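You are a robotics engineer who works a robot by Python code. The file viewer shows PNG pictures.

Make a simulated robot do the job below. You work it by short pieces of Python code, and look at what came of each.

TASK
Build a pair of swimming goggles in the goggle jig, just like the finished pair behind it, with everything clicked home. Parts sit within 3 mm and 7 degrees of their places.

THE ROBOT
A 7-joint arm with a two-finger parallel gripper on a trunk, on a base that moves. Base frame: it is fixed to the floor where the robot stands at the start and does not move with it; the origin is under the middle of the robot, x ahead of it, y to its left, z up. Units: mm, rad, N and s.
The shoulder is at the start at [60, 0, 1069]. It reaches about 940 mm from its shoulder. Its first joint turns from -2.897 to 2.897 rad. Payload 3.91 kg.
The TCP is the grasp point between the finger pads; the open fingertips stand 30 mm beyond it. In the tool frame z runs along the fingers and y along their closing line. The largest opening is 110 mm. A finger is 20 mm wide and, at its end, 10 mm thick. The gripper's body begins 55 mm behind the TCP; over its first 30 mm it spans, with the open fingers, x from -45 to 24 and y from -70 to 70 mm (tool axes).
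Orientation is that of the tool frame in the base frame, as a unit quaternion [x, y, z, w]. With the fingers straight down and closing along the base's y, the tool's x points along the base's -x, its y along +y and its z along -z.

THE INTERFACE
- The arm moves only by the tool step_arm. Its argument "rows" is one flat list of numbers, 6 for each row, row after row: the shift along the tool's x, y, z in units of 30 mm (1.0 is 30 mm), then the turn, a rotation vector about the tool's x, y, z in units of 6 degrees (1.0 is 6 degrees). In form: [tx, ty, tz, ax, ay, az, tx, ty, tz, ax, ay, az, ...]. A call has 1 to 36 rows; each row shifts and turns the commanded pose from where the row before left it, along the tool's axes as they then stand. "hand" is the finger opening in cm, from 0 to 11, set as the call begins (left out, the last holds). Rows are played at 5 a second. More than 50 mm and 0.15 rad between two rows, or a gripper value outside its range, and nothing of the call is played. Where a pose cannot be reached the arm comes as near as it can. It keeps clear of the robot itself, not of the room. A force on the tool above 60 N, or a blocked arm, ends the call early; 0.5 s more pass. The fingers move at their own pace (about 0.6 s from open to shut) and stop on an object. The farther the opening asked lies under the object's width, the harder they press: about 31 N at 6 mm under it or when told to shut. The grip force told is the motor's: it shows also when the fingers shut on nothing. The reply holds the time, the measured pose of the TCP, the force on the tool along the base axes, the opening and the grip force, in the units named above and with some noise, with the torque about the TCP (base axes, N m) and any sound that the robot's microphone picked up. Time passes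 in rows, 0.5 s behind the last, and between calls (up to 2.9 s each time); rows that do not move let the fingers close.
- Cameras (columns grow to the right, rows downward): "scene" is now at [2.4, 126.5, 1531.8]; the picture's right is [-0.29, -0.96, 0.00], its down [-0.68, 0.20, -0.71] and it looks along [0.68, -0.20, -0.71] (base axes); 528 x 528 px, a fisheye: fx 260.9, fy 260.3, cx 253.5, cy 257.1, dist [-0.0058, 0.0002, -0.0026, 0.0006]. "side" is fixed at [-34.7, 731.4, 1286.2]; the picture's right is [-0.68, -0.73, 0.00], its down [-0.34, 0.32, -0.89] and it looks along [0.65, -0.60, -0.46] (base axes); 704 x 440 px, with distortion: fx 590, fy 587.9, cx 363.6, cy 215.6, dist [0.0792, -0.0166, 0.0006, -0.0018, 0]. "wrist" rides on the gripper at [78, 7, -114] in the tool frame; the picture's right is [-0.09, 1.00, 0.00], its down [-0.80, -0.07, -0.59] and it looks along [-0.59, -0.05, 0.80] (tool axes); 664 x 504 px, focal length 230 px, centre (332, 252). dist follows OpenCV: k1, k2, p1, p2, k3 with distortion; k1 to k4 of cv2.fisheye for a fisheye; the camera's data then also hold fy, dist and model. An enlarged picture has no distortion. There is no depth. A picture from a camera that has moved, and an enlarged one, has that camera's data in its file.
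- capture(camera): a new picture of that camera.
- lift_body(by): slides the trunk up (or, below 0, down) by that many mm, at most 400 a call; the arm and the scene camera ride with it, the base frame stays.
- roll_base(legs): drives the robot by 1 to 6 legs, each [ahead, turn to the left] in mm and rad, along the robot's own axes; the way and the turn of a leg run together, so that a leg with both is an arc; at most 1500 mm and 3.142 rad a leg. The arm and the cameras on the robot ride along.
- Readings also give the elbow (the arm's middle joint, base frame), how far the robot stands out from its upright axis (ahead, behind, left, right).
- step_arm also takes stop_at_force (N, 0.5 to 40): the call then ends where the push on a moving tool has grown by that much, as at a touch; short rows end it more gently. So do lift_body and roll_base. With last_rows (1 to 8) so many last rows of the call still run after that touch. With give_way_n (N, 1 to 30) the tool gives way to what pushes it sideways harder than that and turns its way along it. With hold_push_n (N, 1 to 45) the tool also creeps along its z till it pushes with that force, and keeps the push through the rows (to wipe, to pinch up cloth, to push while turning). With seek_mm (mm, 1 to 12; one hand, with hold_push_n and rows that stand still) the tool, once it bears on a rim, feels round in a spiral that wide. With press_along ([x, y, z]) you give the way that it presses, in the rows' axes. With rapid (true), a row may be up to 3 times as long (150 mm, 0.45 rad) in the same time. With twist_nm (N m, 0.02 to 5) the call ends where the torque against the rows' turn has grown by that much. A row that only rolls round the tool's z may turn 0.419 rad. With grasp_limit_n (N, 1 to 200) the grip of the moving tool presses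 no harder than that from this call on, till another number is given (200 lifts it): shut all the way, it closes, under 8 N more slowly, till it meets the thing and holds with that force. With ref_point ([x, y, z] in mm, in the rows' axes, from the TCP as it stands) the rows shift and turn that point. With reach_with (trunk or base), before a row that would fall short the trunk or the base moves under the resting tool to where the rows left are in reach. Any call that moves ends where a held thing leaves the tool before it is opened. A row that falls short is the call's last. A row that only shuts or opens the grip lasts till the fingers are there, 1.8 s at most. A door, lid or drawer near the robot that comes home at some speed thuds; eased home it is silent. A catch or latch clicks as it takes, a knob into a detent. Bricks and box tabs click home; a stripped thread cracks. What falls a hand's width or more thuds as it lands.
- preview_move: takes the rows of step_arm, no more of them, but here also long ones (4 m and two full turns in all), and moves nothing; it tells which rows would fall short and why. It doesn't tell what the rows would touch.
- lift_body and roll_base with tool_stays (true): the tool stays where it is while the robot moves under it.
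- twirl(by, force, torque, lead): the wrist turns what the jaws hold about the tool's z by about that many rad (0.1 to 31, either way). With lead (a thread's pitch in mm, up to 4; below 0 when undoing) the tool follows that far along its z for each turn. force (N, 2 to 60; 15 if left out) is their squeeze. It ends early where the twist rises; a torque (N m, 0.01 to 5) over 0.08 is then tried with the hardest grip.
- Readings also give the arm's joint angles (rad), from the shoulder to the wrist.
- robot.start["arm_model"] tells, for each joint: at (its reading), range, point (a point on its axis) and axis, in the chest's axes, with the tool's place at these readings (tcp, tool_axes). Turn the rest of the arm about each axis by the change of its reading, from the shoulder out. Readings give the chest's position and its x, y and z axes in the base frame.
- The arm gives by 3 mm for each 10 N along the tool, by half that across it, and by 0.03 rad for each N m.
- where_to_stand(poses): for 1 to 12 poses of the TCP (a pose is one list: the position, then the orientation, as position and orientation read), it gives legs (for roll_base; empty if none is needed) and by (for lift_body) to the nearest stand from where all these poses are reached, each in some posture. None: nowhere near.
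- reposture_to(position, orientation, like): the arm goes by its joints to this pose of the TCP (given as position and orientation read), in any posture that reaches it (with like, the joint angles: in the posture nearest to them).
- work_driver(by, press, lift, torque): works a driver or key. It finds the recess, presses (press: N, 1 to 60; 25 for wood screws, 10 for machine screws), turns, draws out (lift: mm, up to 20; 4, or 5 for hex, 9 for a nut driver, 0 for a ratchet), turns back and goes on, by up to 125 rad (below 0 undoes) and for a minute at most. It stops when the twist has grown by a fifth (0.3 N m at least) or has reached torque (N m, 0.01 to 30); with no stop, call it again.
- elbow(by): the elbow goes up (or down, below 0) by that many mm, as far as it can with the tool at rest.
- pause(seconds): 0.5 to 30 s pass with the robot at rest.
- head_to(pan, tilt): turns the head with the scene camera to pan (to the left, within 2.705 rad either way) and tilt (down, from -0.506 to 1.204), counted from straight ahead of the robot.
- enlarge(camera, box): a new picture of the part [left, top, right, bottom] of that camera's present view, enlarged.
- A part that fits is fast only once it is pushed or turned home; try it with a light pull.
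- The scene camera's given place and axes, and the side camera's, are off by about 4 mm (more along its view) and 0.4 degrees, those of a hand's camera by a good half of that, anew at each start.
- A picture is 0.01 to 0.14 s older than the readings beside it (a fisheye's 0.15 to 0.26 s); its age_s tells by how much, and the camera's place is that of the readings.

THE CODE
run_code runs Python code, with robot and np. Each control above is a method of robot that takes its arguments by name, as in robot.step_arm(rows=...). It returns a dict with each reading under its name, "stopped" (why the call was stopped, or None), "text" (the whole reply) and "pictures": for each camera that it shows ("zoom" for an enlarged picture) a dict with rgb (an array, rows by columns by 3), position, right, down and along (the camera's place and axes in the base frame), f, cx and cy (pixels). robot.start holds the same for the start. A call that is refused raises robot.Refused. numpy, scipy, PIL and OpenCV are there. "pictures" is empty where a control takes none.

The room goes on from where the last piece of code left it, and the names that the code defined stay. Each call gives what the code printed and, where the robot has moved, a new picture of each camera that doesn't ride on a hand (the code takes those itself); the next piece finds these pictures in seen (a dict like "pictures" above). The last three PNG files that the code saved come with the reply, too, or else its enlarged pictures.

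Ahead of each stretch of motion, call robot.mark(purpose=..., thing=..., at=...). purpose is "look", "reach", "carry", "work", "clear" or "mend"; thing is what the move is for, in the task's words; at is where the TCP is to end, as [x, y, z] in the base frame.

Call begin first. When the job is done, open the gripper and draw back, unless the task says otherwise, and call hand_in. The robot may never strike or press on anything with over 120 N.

Request:
begin()

```text
The code runs in /workdir/runs/start0.
time: 0.0
position: [441.1, -178.2, 1005.6]
orientation: [0.0, 1.0, 0.0, 0.0]
contact_force: [0.6, -0.4, -0.5]
torque: [-0.01, -0.01, 0.0]
width: 109.9
finger_force: 0.0
joint angles: [0.225, 0.284, -0.248, 2.049, 0.094, 0.819, -0.527]
elbow: [195.8, -40.4, 1422.3]
trunk travel left (down, up): [-514.0, 96.0]
robot x, y, heading: [-1.5, 3.3, 0.002]
stands out: [500.0, 250.0, 258.0, 258.0]
chest position: [-0.2, -0.9, 1068.0]
chest axes: [[1.0, 0.0, 0.0], [0.0, 1.0, 0.0], [0.0, 0.0, 1.0]]
head pan, tilt: [-0.29, 0.782]
at 0 s; pictures: scene, side
```

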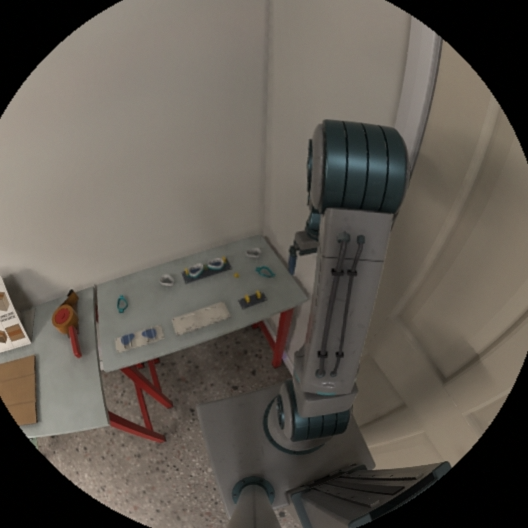

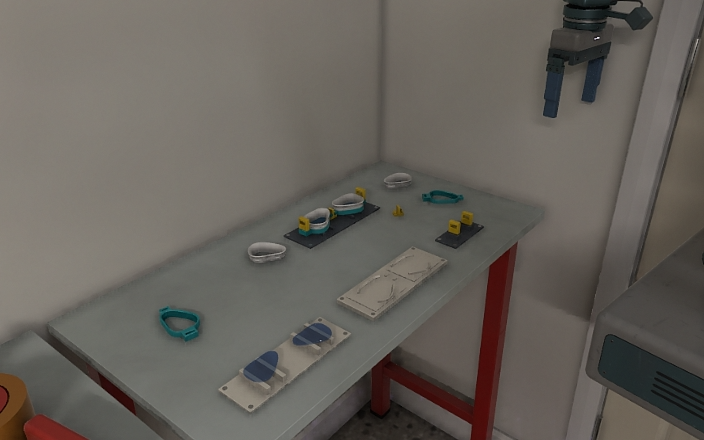

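```python
from PIL import Image
import cv2
print(robot.start.keys())
print(robot.start['arm_model'])
def save(p,name):
    Image.fromarray(p['rgb']).save(name)
r=robot.enlarge(camera='side',box=[270,165,410,255]); z1=r['pictures']['zoom']; save(z1,'a.png')
print({k:v for k,v in z1.items() if k!='rgb'}, z1['rgb'].shape)
r=robot.enlarge(camera='side',box=[325,235,465,325]); z2=r['pictures']['zoom']; save(z2,'b.png')
r=robot.enlarge(camera='scene',box=[100,220,300,370]); z3=r['pictures']['zoom']; save(z3,'c.png')
print({k:v for k,v in z3.items() if k!='rgb'}, z3['rgb'].shape)
```

```text
dict_keys(['stopped', 'text', 'time', 'position', 'orientation', 'contact_force', 'torque', 'width', 'finger_force', 'joint angles', 'elbow', 'trunk travel left (down, up)', 'robot x, y, heading', 'stands out', 'chest position', 'chest axes', 'head pan, tilt', 'pictures', 'arm_model'])
{'at': [0.22515, 0.28466, -0.24731, 2.04849, 0.09407, 0.81891, -0.52709], 'range': [[-2.86234, 2.86234], [-1.46608, 2.05949], [-2.56563, 2.56563], [0.03491, 2.56563], [-2.86234, 2.86234], [-2.00713, 2.00713], [-3.00197, 3.00197]], 'point': [[60.0, 0.0, -159.9], [60.0, 0.0, 0.1], [91.2, -7.2, 109.5], [196.2, -40.7, 354.5], [290.9, -91.7, 305.5], [441.1, -179.2, 142.9], [441.1, -179.2, 72.9]], 'axis': [[0.0, 0.0, -1.0], [0.2232, 0.9748, 0.0], [0.2737, -0.0627, 0.9598], [0.4454, 0.8927, -0.0687], [0.6312, -0.3675, -0.683], [0.503, 0.8643, -0.0002], [0.0, -0.0002, -1.0]], 'slides': [False, False, False, False, False, False, False], 'tcp': [441.1, -179.2, -62.1], 'tool_axes': [[-1.0, 0.0, 0.0], [0.0, 1.0, -0.0002], [0.0, -0.0002, -1.0]]}
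{'position': array([ -34.7,  731.4, 1286.2]), 'right': array([-0.6812, -0.7321,  0.    ]), 'down': array([-0.3403,  0.3167, -0.8854]), 'along': array([ 0.6482, -0.6031, -0.4649]), 'f': 2887.8, 'cx': 466.8, 'cy': 248.2, 'age_s': 0.096} (442, 704, 3)
{'position': array([   2.4,  126.5, 1531.8]), 'right': array([-0.2855, -0.9584,  0.    ]), 'down': array([-0.6759,  0.2013, -0.709 ]), 'along': array([ 0.6795, -0.2024, -0.7052]), 'f': 574.9, 'cx': 416.9, 'cy': 157.1, 'age_s': 0.193} (528, 528, 3)
at 0 s; pictures: a.png, b.png, c.png
```

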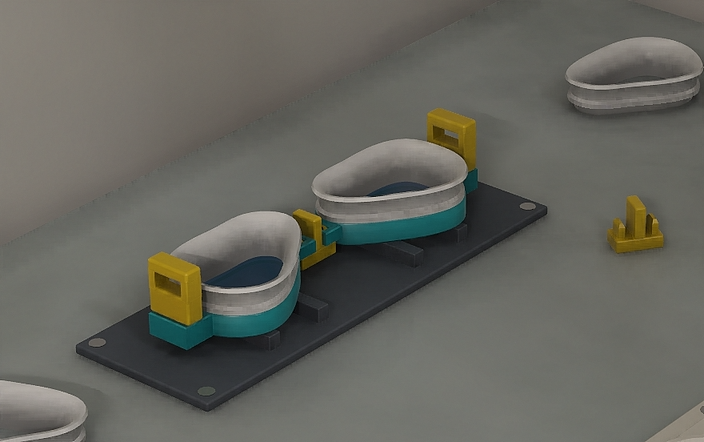

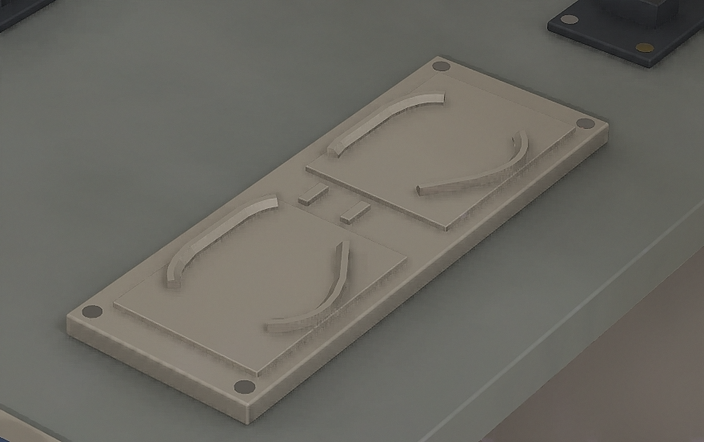

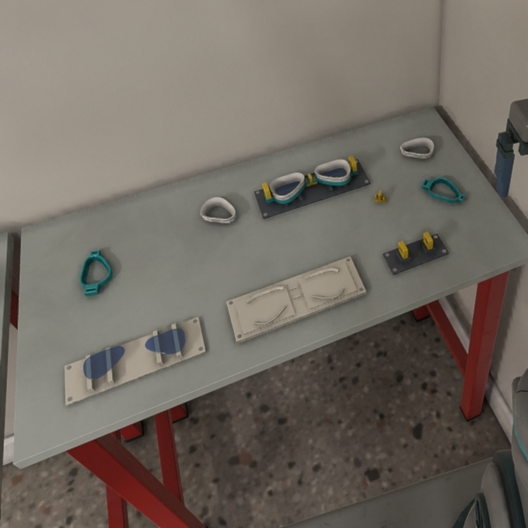

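```python
Z={}
def zoom(cam,box,name):
    r=robot.enlarge(camera=cam,box=box); z=r['pictures']['zoom']; Z[name]=z; save(z,name+'.png'); return z
zoom('side',[285,190,355,245],'s_ref1')
zoom('side',[320,175,390,230],'s_ref2')
zoom('side',[378,165,478,225],'s_parts')
```

```text
at 0 s; pictures: s_ref1.png, s_ref2.png, s_parts.png
```

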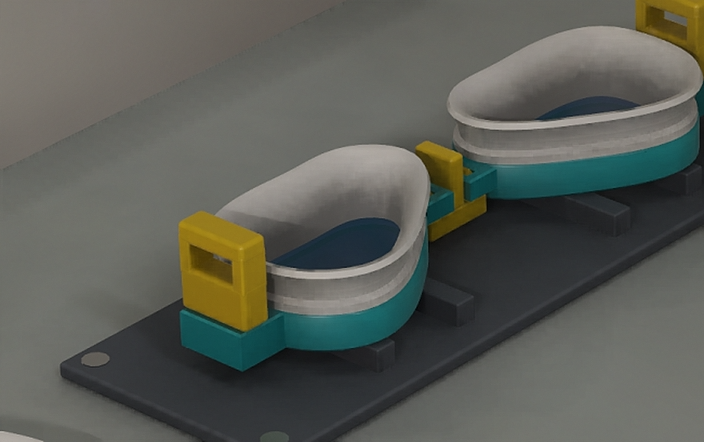

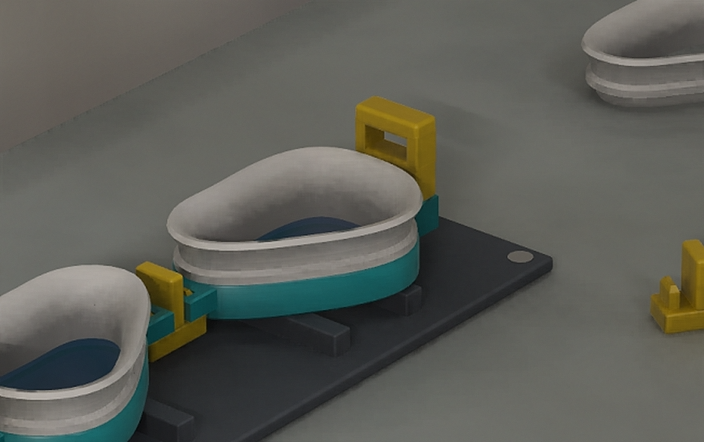

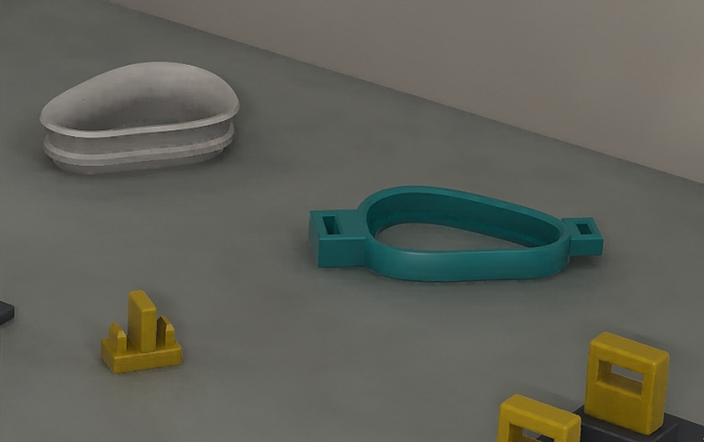

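```python
zoom('side',[425,200,495,255],'s_clips')
zoom('side',[215,310,355,420],'s_lens')
zoom('side',[145,298,215,348],'s_frameL')
```

```text
at 0 s; pictures: s_clips.png, s_lens.png, s_frameL.png
```

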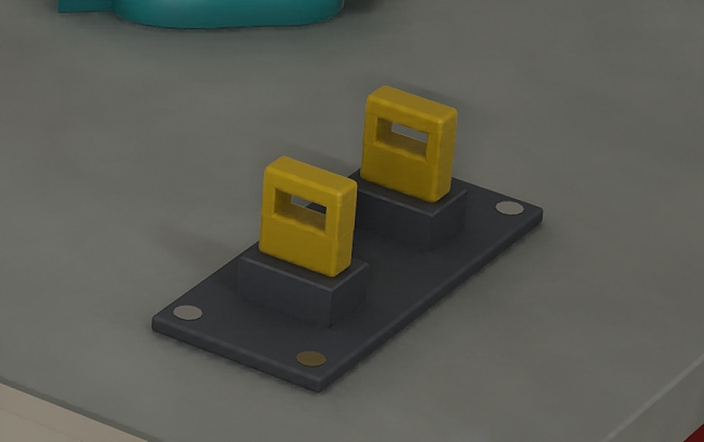

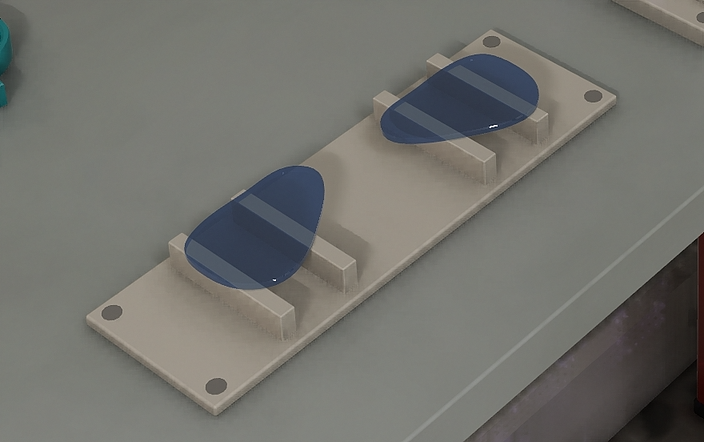

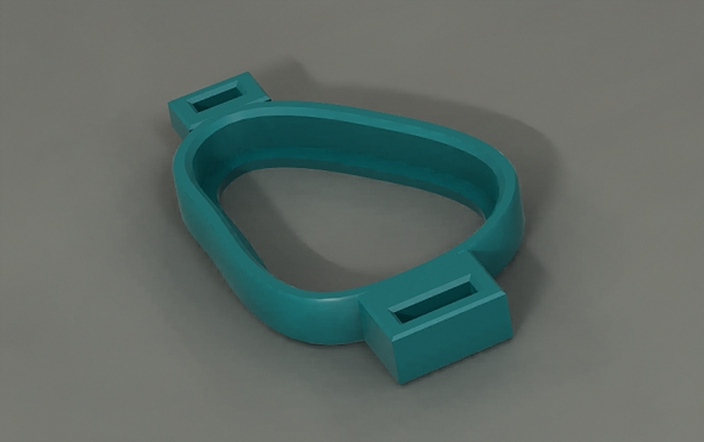

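```python
zoom('scene',[175,240,240,300],'c_ref')
zoom('scene',[222,240,285,315],'c_right')
r=robot.capture(camera='wrist'); w=r['pictures']['wrist']; save(w,'w.png'); print({k:v for k,v in w.items() if k!='rgb'})
```

```text
{'position': array([ 362.4, -172.5, 1120.1]), 'right': array([ 0.0887,  0.996 , -0.0016]), 'down': array([ 0.802 , -0.0705,  0.5933]), 'along': array([ 0.5908, -0.0539, -0.805 ]), 'f': 230.2, 'cx': 332.0, 'cy': 252.0, 'age_s': 0.049}
at 0 s; pictures: c_ref.png, c_right.png, w.png
```

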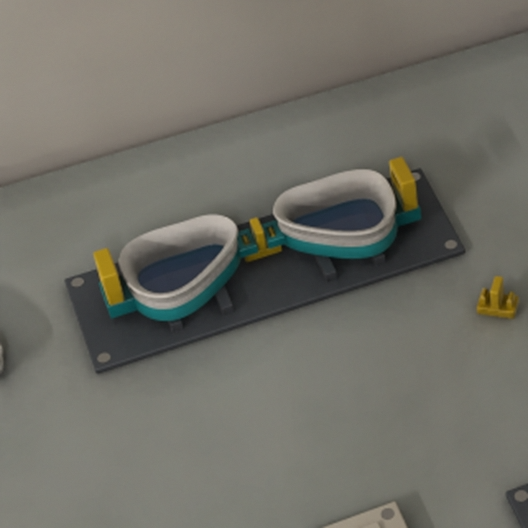

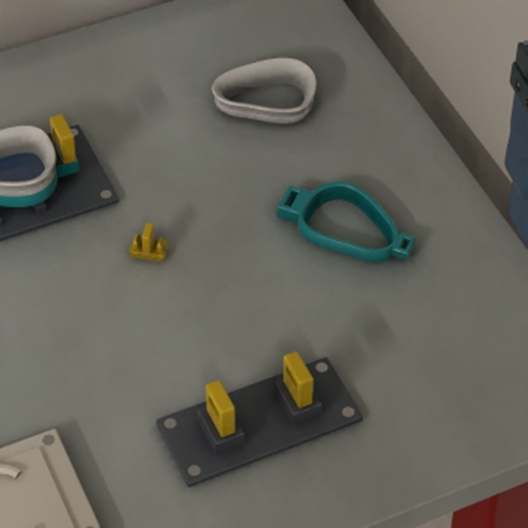

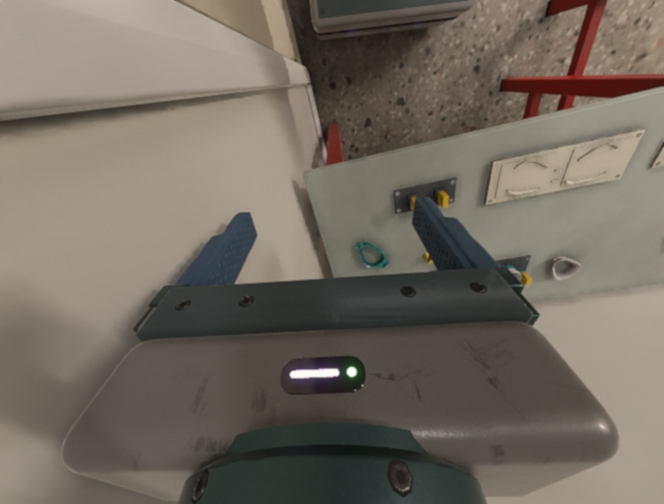

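```python
from scipy.spatial.transform import Rotation as Rot
from scipy.optimize import least_squares
def camR(p): 
    R=np.array([p['right'],p['down'],p['along']],float).T
    U,S,Vt=np.linalg.svd(R); return U@Vt
def ray(p,uv):
    d=camR(p)@np.array([(uv[0]-p['cx'])/p['f'],(uv[1]-p['cy'])/p['f'],1.0]); return np.array(p['position'],float),d/np.linalg.norm(d)
def proj(p,X):
    X=np.atleast_2d(X); c=(X-p['position'])@camR(p)
    return np.c_[c[:,0]/c[:,2]*p['f']+p['cx'],c[:,1]/c[:,2]*p['f']+p['cy']]
def tri(obs):
    A=np.zeros((3,3));b=np.zeros(3)
    for p,uv in obs:
        o,d=ray(p,uv);M=np.eye(3)-np.outer(d,d);A+=M;b+=M@o
    X=np.linalg.solve(A,b)
    res=[np.linalg.norm(np.cross(X-ray(p,uv)[0],ray(p,uv)[1])) for p,uv in obs]
    return X,res
def onz(p,uv,z):
    o,d=ray(p,uv); return o+d*(z-o[2])/d[2]
np.set_printoptions(precision=2,suppress=True,linewidth=160)
print(tri([(z2,(92,312)),(z3,(231,304))]))
print(tri([(z2,(244,387)),(z3,(240,336))]))
print(tri([(z2,(441,66)),(z3,(349,261))]))
print(tri([(z2,(585,123)),(z3,(361,289))]))
zoom('wrist',[480,115,590,215],'w0_jigR')
zoom('wrist',[350,170,470,280],'w0_clips')
zoom('scene',[160,280,248,350],'c_jig')
```

```text
(array([517.64, 263.1 , 767.22]), [np.float64(1.3298443531174822), np.float64(1.3298443531174833)])
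(array([460.72, 254.09, 766.36]), [np.float64(1.9399588491795026), np.float64(1.9399588491793869)])
(array([544.08,  77.84, 766.85]), [np.float64(0.7262926817513573), np.float64(0.7262926817511512)])
(array([486.11,  70.59, 767.89]), [np.float64(2.0270552258593106), np.float64(2.027055225859527)])
at 0 s; pictures: w0_jigR.png, w0_clips.png, c_jig.png
```

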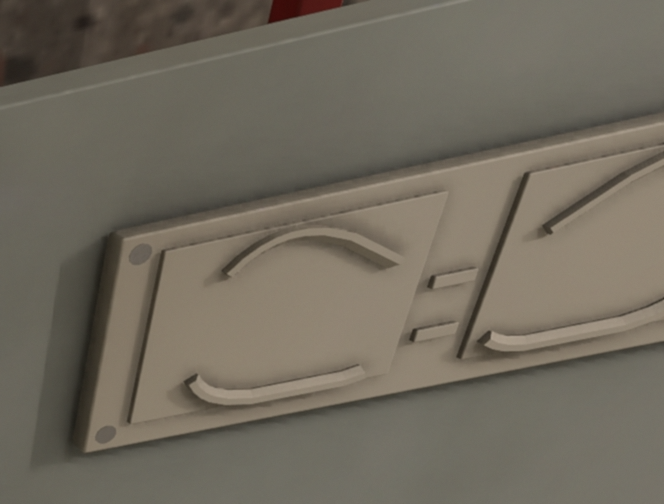

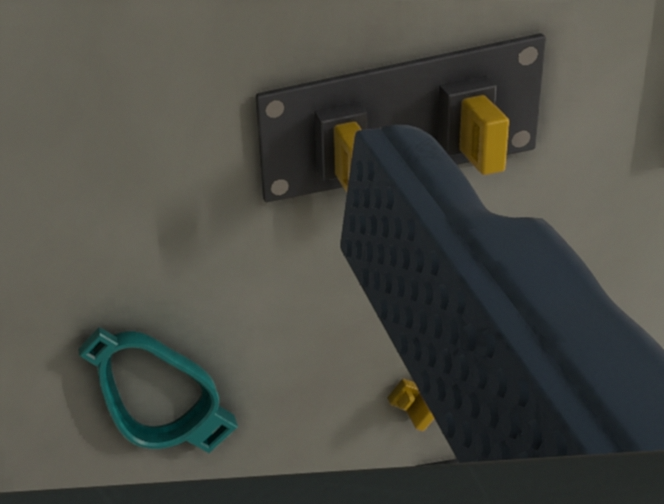

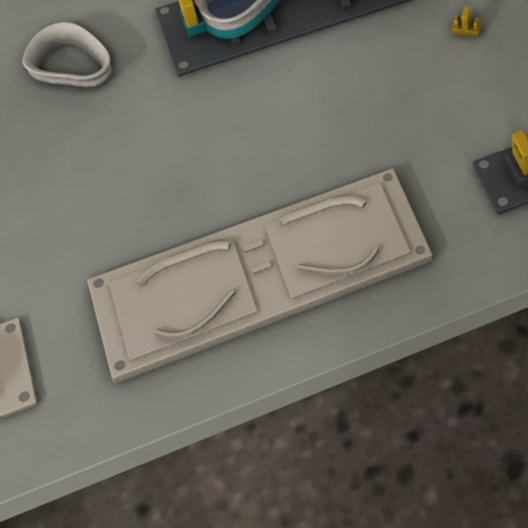

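```python
RAW={c:robot.capture(camera=c)['pictures'][c] for c in ['scene','side','wrist']}
for c in RAW: print({k:v for k,v in RAW[c].items() if k!='rgb'})
def rawpix(p,X):
    c=(np.array(X,float)-p['position'])@camR(p)
    x,y=c[0]/c[2],c[1]/c[2]
    m=p.get('model'); d=p.get('dist'); fy=p.get('fy',p['f'])
    if d is not None and len(d)==4:
        r=np.hypot(x,y); t=np.arctan(r); td=t*(1+d[0]*t**2+d[1]*t**4+d[2]*t**6+d[3]*t**8); x,y=x*td/r,y*td/r
    elif d is not None:
        r2=x*x+y*y; k=1+d[0]*r2+d[1]*r2**2+d[4]*r2**3
        x,y=x*k+2*d[2]*x*y+d[3]*(r2+2*x*x), y*k+d[2]*(r2+2*y*y)+2*d[3]*x*y
    return np.array([x*p['f']+p['cx'],y*fy+p['cy']])
def zat(cam,X,mag=6,name=None,raw=None):
    p=raw if raw is not None else robot.capture(camera=cam)['pictures'][cam]
    H,W=p['rgb'].shape[:2]; u,v=rawpix(p,X); w,h=W/mag,H/mag
    l=int(round(min(max(u-w/2,0),W-w))); t=int(round(min(max(v-h/2,0),H-h)))
    z=robot.enlarge(camera=cam,box=[l,t,min(W,int(round(l+w))),min(H,int(round(t+h)))])['pictures']['zoom']
    z['cam']=cam
    if name: Z[name]=z; save(z,name+'.png')
    return z
S0={}
S0['j0']=np.array([517.6,263.1,767]);S0['j1']=np.array([460.7,254.1,767]);S0['j2']=np.array([486.1,70.6,767]);S0['j3']=np.array([544.1,77.8,767])
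for n,a,b in [('r0',(97,342),(77,282)),('r1',(207,391),(104,357)),('r2',(528,206),(450,244))]:
    X,res=tri([(z1,a),(Z['c_ref'],b)]); S0[n]=X; print(n,X,res)
for n,a,b in [('c0',(187,313),(170,424)),('c1',(311,358),(194,470)),('c2',(509,208),(348,411))]:
    X,res=tri([(Z['s_clips'],a),(Z['c_right'],b)]); S0[n]=X; print(n,X,res)
for n,a,b in [('l0',(111,313),(69,368)),('l1',(216,386),(69,399)),('l2',(593,96),(201,349)),('l3',(491,41),(195,320))]:
    X,res=tri([(Z['s_lens'],a),(z3,b)]); S0[n]=X; print(n,X,res)
```

```text
{'position': array([   2.4,  126.5, 1531.8]), 'right': array([-0.29, -0.96,  0.  ]), 'down': array([-0.68,  0.2 , -0.71]), 'along': array([ 0.68, -0.2 , -0.71]), 'f': 260.9, 'cx': 253.5, 'cy': 257.1, 'fy': 260.3, 'dist': array([-0.01,  0.  , -0.  ,  0.  ]), 'model': 'fisheye', 'age_s': 0.193}
{'position': array([ -34.7,  731.4, 1286.2]), 'right': array([-0.68, -0.73,  0.  ]), 'down': array([-0.34,  0.32, -0.89]), 'along': array([ 0.65, -0.6 , -0.46]), 'f': 590.0, 'cx': 363.6, 'cy': 215.6, 'fy': 587.9, 'dist': array([ 0.08, -0.02,  0.  , -0.  ,  0.  ]), 'model': 'radial', 'age_s': 0.096}
{'position': array([ 362.4, -172.5, 1120.1]), 'right': array([ 0.09,  1.  , -0.  ]), 'down': array([ 0.8 , -0.07,  0.59]), 'along': array([ 0.59, -0.05, -0.81]), 'f': 230.2, 'cx': 332.0, 'cy': 252.0, 'age_s': 0.049}
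r0 [734.48 203.28 764.72] [np.float64(2.3752883924952406), np.float64(2.3752883924949697)]
r1 [680.01 195.23 764.2 ] [np.float64(2.4601712727292515), np.float64(2.4601712727294327)]
r2 [705.07  11.76 765.28] [np.float64(2.2161639650758533), np.float64(2.216163965075679)]
c0 [539.2   16.23 764.19] [np.float64(1.8132663971484009), np.float64(1.8132663971482383)]
c1 [508.08  11.65 764.38] [np.float64(2.023030440307518), np.float64(2.0230304403076946)]
c2 [520.17 -74.36 764.62] [np.float64(2.0312755489713434), np.float64(2.0312755489713616)]
l0 [481.07 484.67 763.23] [np.float64(2.198442396388596), np.float64(2.198442396388402)]
l1 [433.61 478.5  764.58] [np.float64(2.65673482081682), np.float64(2.6567348208167125)]
l2 [458.28 309.18 762.97] [np.float64(1.897305540814444), np.float64(1.8973055408140775)]
l3 [506.36 315.74 763.47] [np.float64(2.8181541347054524), np.float64(2.8181541347055856)]
at 0 s; pictures: none, as the robot has not moved
```

```python
S0['c3']=S0['c2']+S0['c0']-S0['c1']
def screw_center(z,X,search_mm=9,rad=2.6):
    # find the disc near the predicted place
    g=cv2.cvtColor(z['rgb'],cv2.COLOR_RGB2GRAY).astype(np.float32)
    uv=proj(z,X)[0]
    th=np.linspace(0,2*np.pi,48,endpoint=False)
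    ring=proj(z,X+np.c_[np.cos(th),np.sin(th),0*th]*rad)-uv
    Rp=np.abs(ring).max(); n=int(Rp*1.5)+2
    S=8
    def mask(s):
        m=np.zeros(((2*n+1)*S,(2*n+1)*S),np.uint8); cv2.fillPoly(m,[np.round((ring*s+n+0.5)*S-0.5).astype(np.int32)],255)
        return cv2.resize(m,(2*n+1,2*n+1),interpolation=cv2.INTER_AREA).astype(np.float32)/255
    mi=mask(1.0); mo=mask(1.4)-mi
    t=mi; wm=((mi+mo)>0.5).astype(np.float32)
    # masked ncc
    N=wm.sum(); t0=(t-(t*wm).sum()/N)*wm; t0/=np.sqrt((t0**2).sum())
    f=lambda im,k: cv2.filter2D(im,-1,k)
    mu=f(g,wm)/N; var=np.maximum(f(g*g,wm)-N*mu*mu,N*4.0)
    ncc=np.abs(f(g,t0))/np.sqrt(var)
    yy,xx=np.mgrid[:g.shape[0],:g.shape[1]]
    ok=np.hypot(xx-uv[0],yy-uv[1])<search_mm*Rp/rad
    ok[:n]=ok[-n:]=False; ok[:,:n]=ok[:,-n:]=False
    if not ok.any(): return None,0
    s=np.where(ok,ncc,0); y,x=np.unravel_index(s.argmax(),s.shape)
    dx=0.5*(ncc[y,x-1]-ncc[y,x+1])/(ncc[y,x-1]-2*ncc[y,x]+ncc[y,x+1]); dy=0.5*(ncc[y-1,x]-ncc[y+1,x])/(ncc[y-1,x]-2*ncc[y,x]+ncc[y+1,x])
    return np.array([x+np.clip(dx,-1,1),y+np.clip(dy,-1,1)]),float(ncc[y,x])
def meta(z): return {k:v for k,v in z.items() if k!='rgb'}
OBS0=[];tiles=[]
for cam in ['side','scene','wrist']:
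    row=[]
    for n,X in S0.items():
        u,v=rawpix(RAW[cam],X); H,W=RAW[cam]['rgb'].shape[:2]
        t=np.zeros((80,80,3),np.uint8)
        if 2<u<W-2 and 2<v<H-2:
            z=zat(cam,X,6,raw=RAW[cam]); uv,sc=screw_center(z,X)
            if uv is not None:
                t=cv2.getRectSubPix(z['rgb'],(40,40),tuple(map(float,uv))); t=cv2.resize(t,(80,80)); cv2.circle(t,(40,40),1,(255,0,0),-1)
                cv2.putText(t,'%s %.2f'%(n,sc),(0,10),0,0.4,(255,255,0),1)
                if sc>0.8: OBS0.append((cam,n,meta(z),uv))
        row.append(t)
    tiles.append(np.hstack(row))
Image.fromarray(np.vstack(tiles)).save('t.png')
```

```text
at 0 s; pictures: t.png
```

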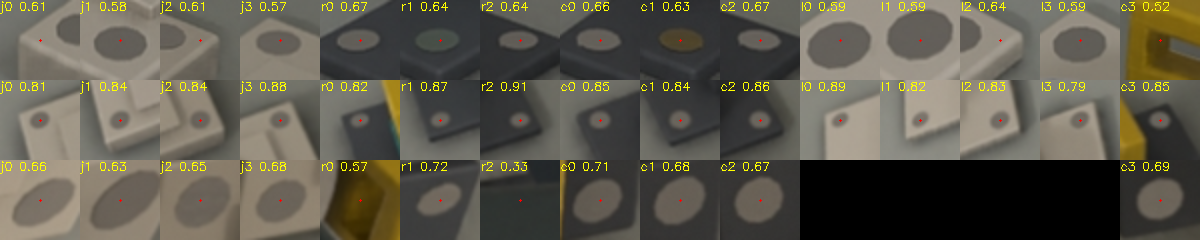

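```python
z=zat('side',S0['j1'],6,raw=RAW['side'])
for rad in [2.8,3.0,3.2,3.4,3.5,3.7]: print(rad,screw_center(z,S0['j1'],rad=rad))
```

```text
2.8 (array([360.17, 228.77]), 0.7298590540885925)
3.0 (array([360.72, 228.97]), 0.8850240111351013)
3.2 (array([360.79, 229.04]), 0.9777882695198059)
3.4 (array([360.79, 229.06]), 0.9420418739318848)
3.5 (array([360.71, 229.07]), 0.8968854546546936)
3.7 (array([362.02, 229.14]), 0.8056755065917969)
at 0 s; pictures: 061_zoom.png
```

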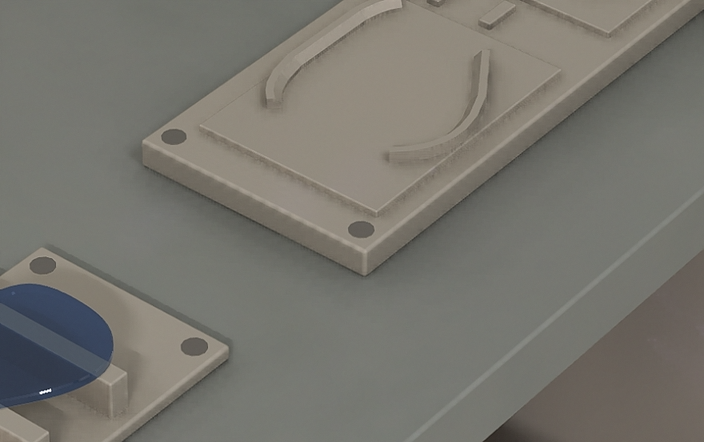

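```python
OBS0=[];tiles=[]
for cam in ['side','scene','wrist']:
    row=[]
    for n,X in S0.items():
        u,v=rawpix(RAW[cam],X); H,W=RAW[cam]['rgb'].shape[:2]
        t=np.zeros((80,80,3),np.uint8)
        if 2<u<W-2 and 2<v<H-2:
            z=zat(cam,X,6,raw=RAW[cam]); uv,sc=screw_center(z,X,rad=3.2)
            if uv is not None:
                t=cv2.getRectSubPix(z['rgb'],(40,40),tuple(map(float,uv))); t=cv2.resize(t,(80,80)); cv2.circle(t,(40,40),1,(255,0,0),-1)
                cv2.putText(t,'%s %.2f'%(n,sc),(0,10),0,0.4,(255,255,0),1)
                if sc>0.85: OBS0.append((cam,n,meta(z),uv))
        row.append(t)
    tiles.append(np.hstack(row))
Image.fromarray(np.vstack(tiles)).save('t.png')
np.set_printoptions(precision=4)
for o in OBS0:
    if o[0]=='wrist': print(o[1],o[2]['position'],o[2]['along'],o[2]['right'],o[2]['f'],o[2]['cx'],o[2]['cy'])
r=robot.enlarge(camera='wrist',box=[0,0,100,100]); print(r['text']); print(r.keys())
np.set_printoptions(precision=2)
```

```text
j0 [ 362.4 -172.5 1120.1] [ 0.5908 -0.0539 -0.805 ] [ 0.0887  0.996  -0.0016] 1377.2 -1322.0 706.6
j1 [ 362.4 -172.5 1120.1] [ 0.5908 -0.0539 -0.805 ] [ 0.0887  0.996  -0.0016] 1377.2 -1322.0 945.9
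j2 [ 362.4 -172.5 1120.1] [ 0.5908 -0.0539 -0.805 ] [ 0.0887  0.996  -0.0016] 1377.2 -681.9 760.5
j3 [ 362.4 -172.5 1120.1] [ 0.5908 -0.0539 -0.805 ] [ 0.0887  0.996  -0.0016] 1377.2 -640.1 551.1
r1 [ 362.4 -172.5 1120.1] [ 0.5908 -0.0539 -0.805 ] [ 0.0887  0.996  -0.0016] 1377.2 -867.4 198.2
c0 [ 362.4 -172.5 1120.1] [ 0.5908 -0.0539 -0.805 ] [ 0.0887  0.996  -0.0016] 1377.2 -406.8 551.1
c1 [ 362.4 -172.5 1120.1] [ 0.5908 -0.0539 -0.805 ] [ 0.0887  0.996  -0.0016] 1377.2 -418.7 658.8
c2 [ 362.4 -172.5 1120.1] [ 0.5908 -0.0539 -0.805 ] [ 0.0887  0.996  -0.0016] 1377.2 -83.7 587.0
c3 [ 362.4 -172.5 1120.1] [ 0.5908 -0.0539 -0.805 ] [ 0.0887  0.996  -0.0016] 1377.2 -89.7 485.3
5.04 times; it has an f, cx and cy of its own
dict_keys(['stopped', 'text', '5.04 times; it has an f, cx and cy of its own', 'pictures'])
at 0 s; pictures: t.png
```

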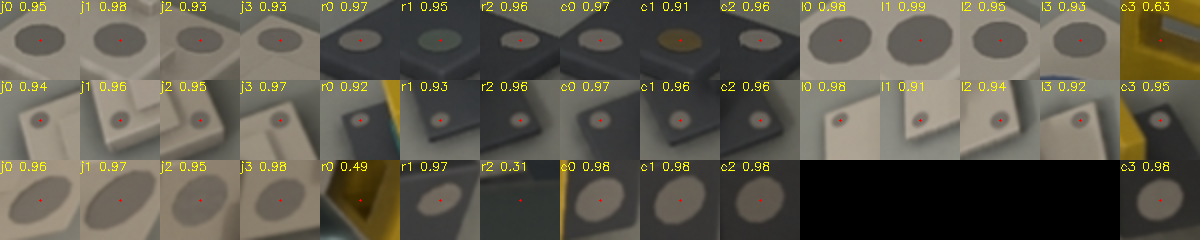

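```python
def ray(p,uv):
    d=camR(p)@np.array([(uv[0]+.5-p['cx'])/p['f'],(uv[1]+.5-p['cy'])/p['f'],1.0]); return np.array(p['position'],float),d/np.linalg.norm(d)
def proj(p,X):
    X=np.atleast_2d(X); c=(X-p['position'])@camR(p)
    return np.c_[c[:,0]/c[:,2]*p['f']+p['cx']-.5,c[:,1]/c[:,2]*p['f']+p['cy']-.5]
def corr(p,c):
    R=camR(p); R2=R@Rot.from_rotvec(c[3:6]).as_matrix(); q=dict(p)
    q['position']=p['position']+R@c[:3]; q['right'],q['down'],q['along']=R2.T; return q
SG={'0':(1,1),'1':(-1,1),'2':(-1,-1),'3':(1,-1)}
def plate_pt(P,k):
    cx,cy,z,yaw,a,b=P; s=SG[k]; c,sn=np.cos(yaw),np.sin(yaw)
    return np.array([cx+c*s[0]*a-sn*s[1]*b, cy+sn*s[0]*a+c*s[1]*b, z])
PL0={'j':[502,166,767,0.14,29,93],'r':[720,107,764,0.14,28,93],'c':[530,-29,764,0.14,16,43],'l':[470,397,764,0.14,24,85]}
def unpack(x):
    PL={k:x[6*i:6*i+6] for i,k in enumerate('jrcl')}; C={c:x[24+6*i:30+6*i] for i,c in enumerate(['side','scene','wrist'])}; return PL,C
def resid(x):
    PL,C=unpack(x); r=[]
    for cam,n,p,uv in OBS0:
        r+=list((proj(corr(p,C[cam]),plate_pt(PL[n[0]],n[1]))[0]-uv)/0.3)
    for c,s in [('side',1),('scene',1),('wrist',0.6)]:
        r+=list(C[c][:3]/(np.array([2.5,2.5,4])*s))+list(C[c][3:]/(np.radians(0.25)*s))
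    return np.array(r)
x0=np.r_[np.concatenate([PL0[k] for k in 'jrcl']),np.zeros(18)]
sol=least_squares(resid,x0,x_scale='jac'); PL,C=unpack(sol.x)
print(np.sqrt(np.mean(sol.fun[:-18]**2))*0.3)
cov=np.linalg.inv(sol.jac.T@sol.jac); sd=np.sqrt(np.diag(cov))
np.set_printoptions(precision=3)
for i,k in enumerate(PL): print(k,PL[k],sd[6*i:6*i+6])
for k in C: print(k,C[k][:3],np.degrees(C[k][3:]))
print(sol.fun[:-18]*0.3)
```

```text
0.09357417425206366
j [502.87  164.53  760.801   0.138  29.837  93.483] [1.794 1.451 2.248 0.002 0.114 0.328]
r [721.932 104.568 757.007   0.139  27.802  93.508] [2.353 1.576 2.291 0.002 0.132 0.339]
c [530.21  -32.448 757.146   0.138  15.911  43.762] [1.877 1.355 2.269 0.002 0.07  0.164]
l [470.619 396.08  756.901   0.138  23.827  85.495] [1.805 1.922 2.259 0.002 0.101 0.313]
side [-1.187 -1.085 -0.666] [-0.248  0.036  0.061]
scene [0.551 1.591 1.373] [-0.189  0.187 -0.035]
wrist [-0.136  0.059 -0.374] [-0.157  0.09  -0.072]
[ 0.064 -0.068 -0.11  -0.026  0.131 -0.026 -0.194 -0.039  0.03  -0.001 -0.034  0.062 -0.031 -0.011  0.075 -0.031 -0.006  0.113  0.052  0.013  0.05  -0.003
 -0.026  0.011  0.065 -0.043 -0.07   0.059  0.062  0.205 -0.152 -0.029  0.066  0.168  0.076  0.028 -0.046 -0.058  0.207 -0.022  0.05   0.049 -0.067 -0.153
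  0.241  0.144 -0.197 -0.182 -0.121  0.066  0.024 -0.176 -0.047  0.101  0.079 -0.098 -0.18  -0.058  0.018  0.06  -0.058 -0.08  -0.037  0.085  0.057 -0.1
  0.057  0.03  -0.035 -0.037  0.123  0.129 -0.052 -0.05  -0.059 -0.035]
at 0 s; pictures: none, as the robot has not moved
```

```python
DIM={'j':(30,94),'r':(28,94),'c':(16,44),'l':(24,86)}
def resid2(x):
    PL,C=unpack(x)
    return np.r_[resid(x),np.concatenate([(PL[k][4:]-DIM[k])/0.05 for k in DIM])]
sol=least_squares(resid2,sol.x,x_scale='jac'); PL,C=unpack(sol.x)
cov=np.linalg.inv(sol.jac.T@sol.jac); sd=np.sqrt(np.diag(cov))
for i,k in enumerate(PL): print(k,PL[k],sd[6*i:6*i+6])
for k in C: print(k,C[k][:3],np.degrees(C[k][3:]))
C0={k:v.copy() for k,v in C.items()}; PLs={k:v.copy() for k,v in PL.items()}
# jig frame J: origin at jig centre, at screw-head height
def Rz(a): return Rot.from_euler('z',a).as_matrix()
J0=PL['j'][:3].copy(); JR=Rz(PL['j'][3])
def toJ(p,J0=J0,JR=JR):
    q=dict(p); q['position']=JR.T@(p['position']-J0); R=JR.T@camR(p); q['right'],q['down'],q['along']=R.T; return q
def zJ(cam,Xj,mag=6,name=None):
    # zoom at a point in jig coordinates; returns camera in jig frame
    raw=corr(RAW[cam],C0[cam]); z=zat(cam,J0+JR@np.array(Xj,float),mag,raw=raw); q=toJ(corr(z,C0[cam]))
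    if name: V[name]=q
    return q
V={}
SJ={n:JR.T@(plate_pt(PL[n[0]],n[1])-J0) for n in list(S0)+['r3']}
for k in PL: print(k,JR.T@(PL[k][:3]-J0))
def J_of(name,cam): return toJ(corr(Z[name],C0[cam]))
z3j=toJ(corr(z3,C0['scene']))
for n,uv,h in [('frameL',(95,272),5),('gaskL',(218,210),8),('gaskR',(417,148),8),('frameR',(444,190),5),('bridge',(380,198),5)]:
    print(n,onz(z3j,uv,-8+h), J0+JR@onz(z3j,uv,-8+h))
```

```text
j [504.395 165.489 758.297   0.138  30.008  93.992] [1.513 1.329 1.571 0.002 0.028 0.041]
r [724.768 105.296 754.482   0.139  27.993  94.005] [1.544 1.516 1.609 0.002 0.042 0.044]
c [531.934 -32.559 754.604   0.138  16.002  44.004] [1.528 1.348 1.579 0.002 0.03  0.035]
l [471.942 398.313 754.351   0.139  23.984  85.993] [1.595 1.328 1.565 0.002 0.034 0.041]
side [-2.656  0.12  -4.581] [-0.259  0.002  0.064]
scene [ 0.764  1.64  -0.74 ] [-0.171  0.151 -0.031]
wrist [-0.946  0.383  0.459] [-0.172  0.088 -0.081]
j [0. 0. 0.]
r [209.987 -89.959  -3.814]
c [   0.011 -199.953   -3.693]
l [ -0.091 235.075  -3.946]
frameL [175.657 278.271  -3.   ] [640.07  465.293 755.297]
gaskL [220.642  75.912   0.   ] [712.485 271.054 758.297]
gaskR [ 218.062 -303.25     0.   ] [ 762.129 -104.853  758.297]
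frameR [ 101.882 -303.569   -3.   ] [ 647.099 -121.164  755.297]
bridge [ 132.035 -191.391   -3.   ] [661.522  -5.903 755.297]
at 0 s; pictures: none, as the robot has not moved
```

```python
def crop(p,X,half,scale,name=None,grid=True):
    # upscaled crop about a 3D point, as a camera of its own
    uv=proj(p,X)[0]; hw,hh=half
    l=int(round(uv[0]-hw)); t=int(round(uv[1]-hh))
    M=np.array([[scale,0,-l*scale+(scale-1)/2],[0,scale,-t*scale+(scale-1)/2]],float)
    im=cv2.warpAffine(p['rgb'],M,(int(2*hw*scale),int(2*hh*scale)),flags=cv2.INTER_CUBIC)
    q=dict(p); q['rgb']=im; q['f']=p['f']*scale; q['cx']=(p['cx']-l)*scale; q['cy']=(p['cy']-t)*scale
    return q
def bright(im,g=1.5): return np.clip(im.astype(float)*g,0,255).astype(np.uint8)
def ticks(im,step=50):
    im=im.copy()
    for x in range(0,im.shape[1],step):
        cv2.line(im,(x,0),(x,6),(255,255,255),1); cv2.putText(im,str(x),(x+1,16),0,0.33,(255,255,255),1)
    for y in range(0,im.shape[0],step):
        cv2.line(im,(0,y),(6,y),(255,255,255),1); cv2.putText(im,str(y),(8,y+4),0,0.33,(255,255,255),1)
    return im
def show(im,name): Image.fromarray(im).save(name+'.png')
def ortho(p,c,z,half,s):
    # top view of plane z; picture up = +x(J), picture left = +y(J)
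    hx,hy=half; X,Y=np.meshgrid(c[0]+hx-(np.arange(int(2*hx*s))+.5)/s, c[1]+hy-(np.arange(int(2*hy*s))+.5)/s,indexing='ij')
    uv=proj(p,np.c_[X.ravel(),Y.ravel(),np.full(X.size,z)]).astype(np.float32)
    return cv2.remap(p['rgb'],uv[:,0].reshape(X.shape),uv[:,1].reshape(X.shape),cv2.INTER_CUBIC)
def gridon(im,c,half,s,step=10,col=(255,255,0)):
    o=im.copy(); hx,hy=half
    for x in np.arange(np.ceil((c[0]-hx)/step)*step,c[0]+hx,step):
        r=int(round((c[0]+hx-x)*s-.5)); cv2.line(o,(0,r),(o.shape[1],r),col,1)
    for y in np.arange(np.ceil((c[1]-hy)/step)*step,c[1]+hy,step):
        k=int(round((c[1]+hy-y)*s-.5)); cv2.line(o,(k,0),(k,o.shape[0]),col,1)
    o=cv2.addWeighted(o,0.25,im,0.75,0)
    for x in np.arange(np.ceil((c[0]-hx)/step)*step,c[0]+hx,step):
        r=int(round((c[0]+hx-x)*s-.5)); cv2.putText(o,'%g'%x,(0,r-2),0,0.35,col,1)
    for y in np.arange(np.ceil((c[1]-hy)/step)*step,c[1]+hy,step):
        k=int(round((c[1]+hy-y)*s-.5)); cv2.putText(o,'%g'%y,(k+2,10),0,0.35,col,1)
    return o
for cam in ['side','scene']:
    zJ(cam,[132,-191,0],6,cam+'_bridge'); zJ(cam,[210,-50,10],6,cam+'_refL'); zJ(cam,[210,-130,10],6,cam+'_refR'); zJ(cam,[210,-90,10],6,cam+'_refM')
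    zJ(cam,[176,278,0],6,cam+'_frameL'); zJ(cam,[102,-304,0],6,cam+'_frameR'); zJ(cam,[220,76,0],6,cam+'_gaskL'); zJ(cam,[218,-303,0],6,cam+'_gaskR')
    zJ(cam,[0,0,0],6,cam+'_jigM'); zJ(cam,[0,45,0],6,cam+'_jigL'); zJ(cam,[0,-45,0],6,cam+'_jigR'); zJ(cam,[0,-200,10],6,cam+'_clips')
    zJ(cam,[0,235+43,8],6,cam+'_lensL'); zJ(cam,[0,235-43,8],6,cam+'_lensR')
for n,X in [('jigM',[0,0,0]),('jigL',[0,45,0]),('jigR',[0,-45,0]),('clips',[0,-200,10]),('frameR',[102,-304,0]),('gaskL',[220,76,0]),('bridge',[132,-191,0]),('refL',[210,-30,10])]: zJ('wrist',X,6,'w0_'+n)
a=crop(V['side_bridge'],[132,-191,0],(45,45),8); b=crop(V['scene_bridge'],[132,-191,0],(22.5,22.5),16)
show(np.hstack([ticks(bright(a['rgb'])),ticks(bright(b['rgb'],1.3))]),'a')
a2=crop(V['side_refM'],[210,-90,10],(45,45),8); b2=crop(V['scene_refM'],[210,-90,10],(22.5,22.5),16)
show(np.hstack([ticks(bright(a2['rgb'])),ticks(bright(b2['rgb'],1.3))]),'b')
a3=crop(V['side_jigM'],[0,0,0],(90,90),4); b3=crop(V['w0_jigM'],[0,0,0],(90,90),4)
show(np.hstack([ticks(bright(a3['rgb'])),ticks(bright(b3['rgb'],1.3))]),'c')
```

```text
at 0 s; pictures: a.png, b.png, c.png
```

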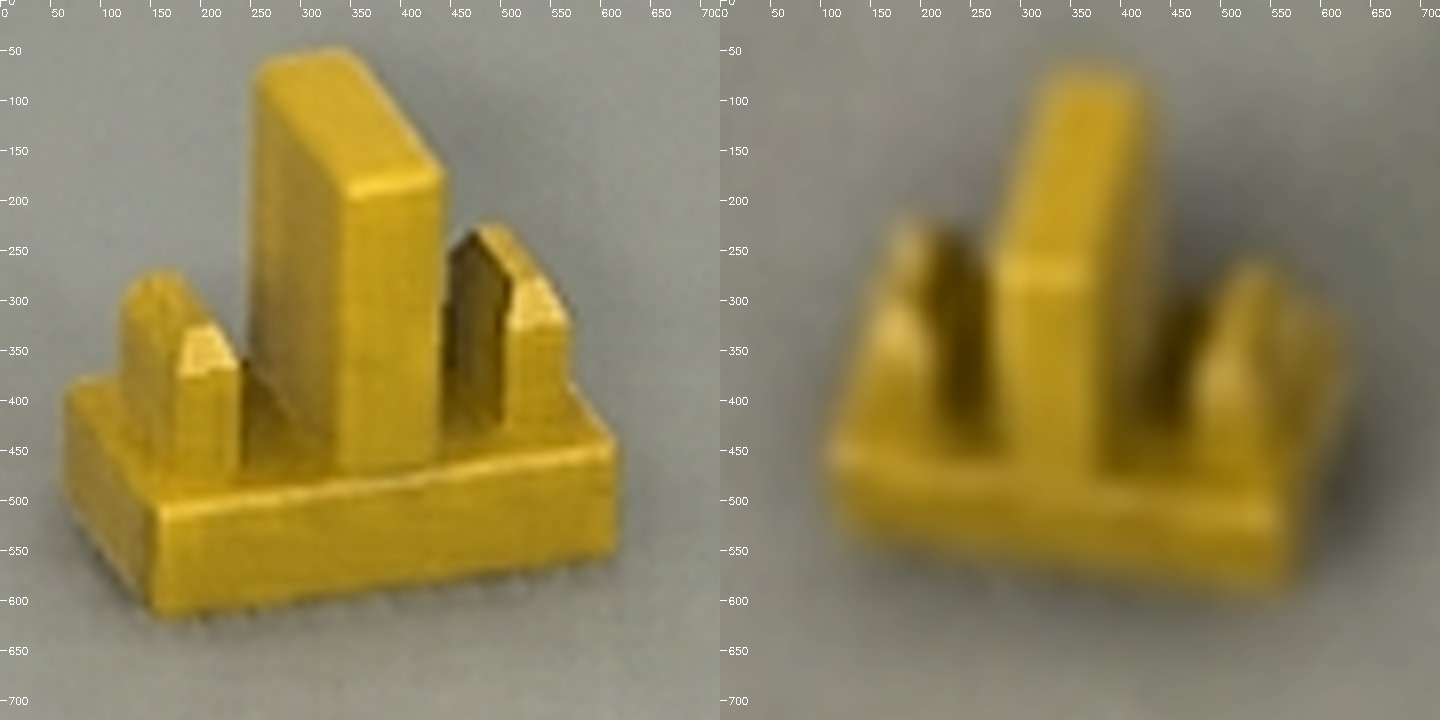

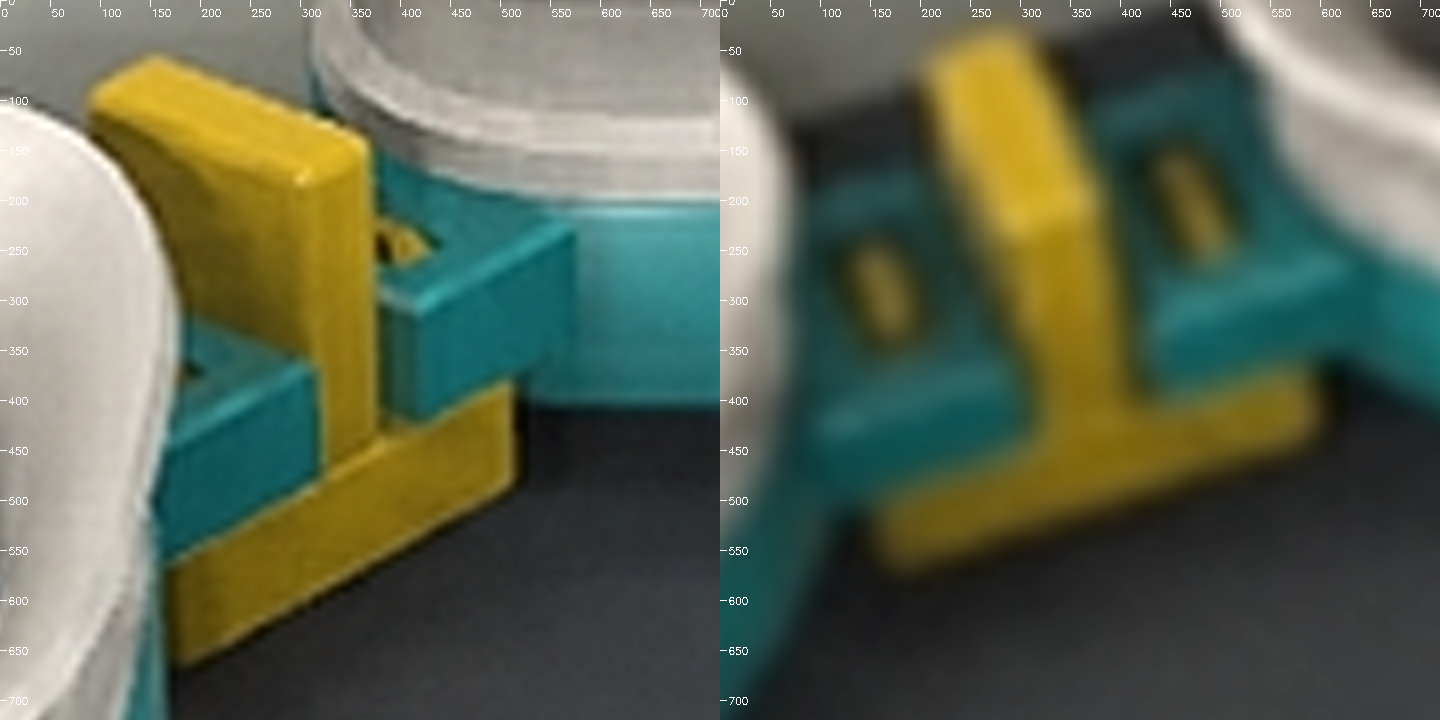

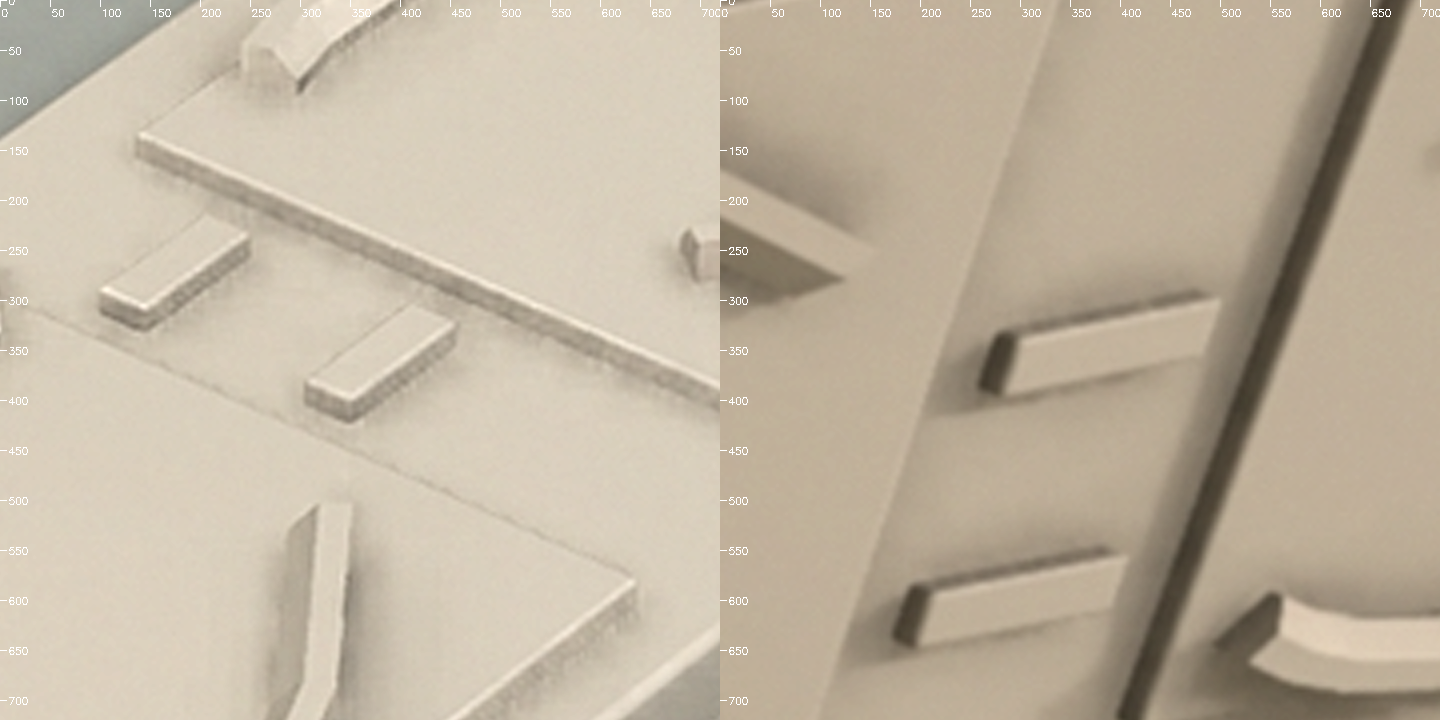

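```python
np.set_printoptions(precision=2)
def T(label,*obs):
    X,res=tri(obs); print(label,X,'res %.2f'%max(res)); return X
T('rail near, +y,-x top',(a3,(348,403)),(b3,(500,298)))
T('rail near, -y,-x top',(a3,(456,323)),(b3,(300,336)))
T('rail near, +y,+x top',(a3,(305,384)),(b3,(481,355)))
T('rail near, -y,+x top',(a3,(413,303)),(b3,(284,394)))
T('rail far, +y,-x top',(a3,(141,311)),(b3,(409,554)))
T('rail far, -y,-x top',(a3,(249,234)),(b3,(212,589)))
T('rail far, +y,+x top',(a3,(101,291)),(b3,(390,609)))
T('rail near, -y,-x bottom',(a3,(456,343)),(b3,(276,331)))
# bridge
T('post top near-left',(a,(343,188)),(b,(275,270)))
T('post top near-right',(a,(443,176)),(b,(372,276)))
T('base top near-left',(a,(158,512)),(b,(108,452)))
T('base top near-right',(a,(617,443)),(b,(556,515)))
T('base bot near-left',(a,(157,622)),(b,(112,530)))
T('base bot near-right',(a,(615,551)),(b,(553,598)))
T('ref post top near-left',(a2,(301,181)),(b2,(283,222)))
T('ref post top near-right',(a2,(371,140)),(b2,(378,195)))
T('ref R tab corner',(a2,(415,303)),(b2,(425,335)))
T('ref L tab corner',(a2,(313,362)),(b2,(290,372)))
# table height from plate corners
T('jig corner top',(toJ(corr(z2,C0['side'])),(248,403)),(J_of('c_jig','scene'),(113,378)))
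z2j=toJ(corr(z2,C0['side']))
def zon(p,uv,xy):
    o,d=ray(p,uv); t=np.dot(np.array(xy)-o[:2],d[:2])/np.dot(d[:2],d[:2]); return o+t*d
print(zon(z2j,(248,403),(-36,100)),zon(z2j,(248,425),(-36,100)))
im=[]
for k,zz in [('w0_jigR',2),('w0_jigL',2)]:
    c=[0,-50 if k[-1]=='R' else 50]
    im.append(gridon(bright(ortho(V[k],c,zz,(40,50),7),1.2),c,(40,50),7))
im2=[]
for k,zz in [('side_jigR',2),('side_jigL',2)]:
    c=[0,-50 if k[-1]=='R' else 50]
    im2.append(gridon(bright(ortho(V[k],c,zz,(40,50),7),1.2),c,(40,50),7))
show(np.vstack([np.hstack(im[::-1]),np.hstack(im2[::-1])]),'a')
```

```text
rail near, +y,-x top [-3.3   5.98  1.46] res 0.05
rail near, -y,-x top [-3.54 -5.8   1.65] res 0.01
rail near, +y,+x top [0.29 5.99 1.51] res 0.14
rail near, -y,+x top [ 0.09 -5.77  1.83] res 0.10
rail far, +y,-x top [13.67  6.07  1.55] res 0.01
rail far, -y,-x top [13.47 -5.73  1.57] res 0.10
rail far, +y,+x top [17.23  5.94  1.68] res 0.14
rail near, -y,-x bottom [-3.42 -5.98 -0.04] res 0.03
post top near-left [ 130.04 -186.42   10.44] res 0.05
post top near-right [ 127.86 -190.     10.4 ] res 0.13
base top near-left [ 134.25 -179.96   -2.81] res 0.15
base top near-right [ 122.92 -195.75   -2.41] res 0.10
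base bot near-left [ 134.1  -179.84   -7.68] res 0.18
base bot near-right [ 122.44 -195.22   -6.98] res 0.07
ref post top near-left [211.45 -87.8   18.57] res 0.29
ref post top near-right [211.46 -92.04  18.56] res 0.16
ref R tab corner [209.55 -92.52  11.57] res 0.12
ref L tab corner [209.7  -86.51  11.51] res 0.05
jig corner top [-35.87  99.32  -0.3 ] res 0.29
[-36.08  99.94   0.42] [-36.13  99.9   -7.7 ]
at 0 s; pictures: a.png
```

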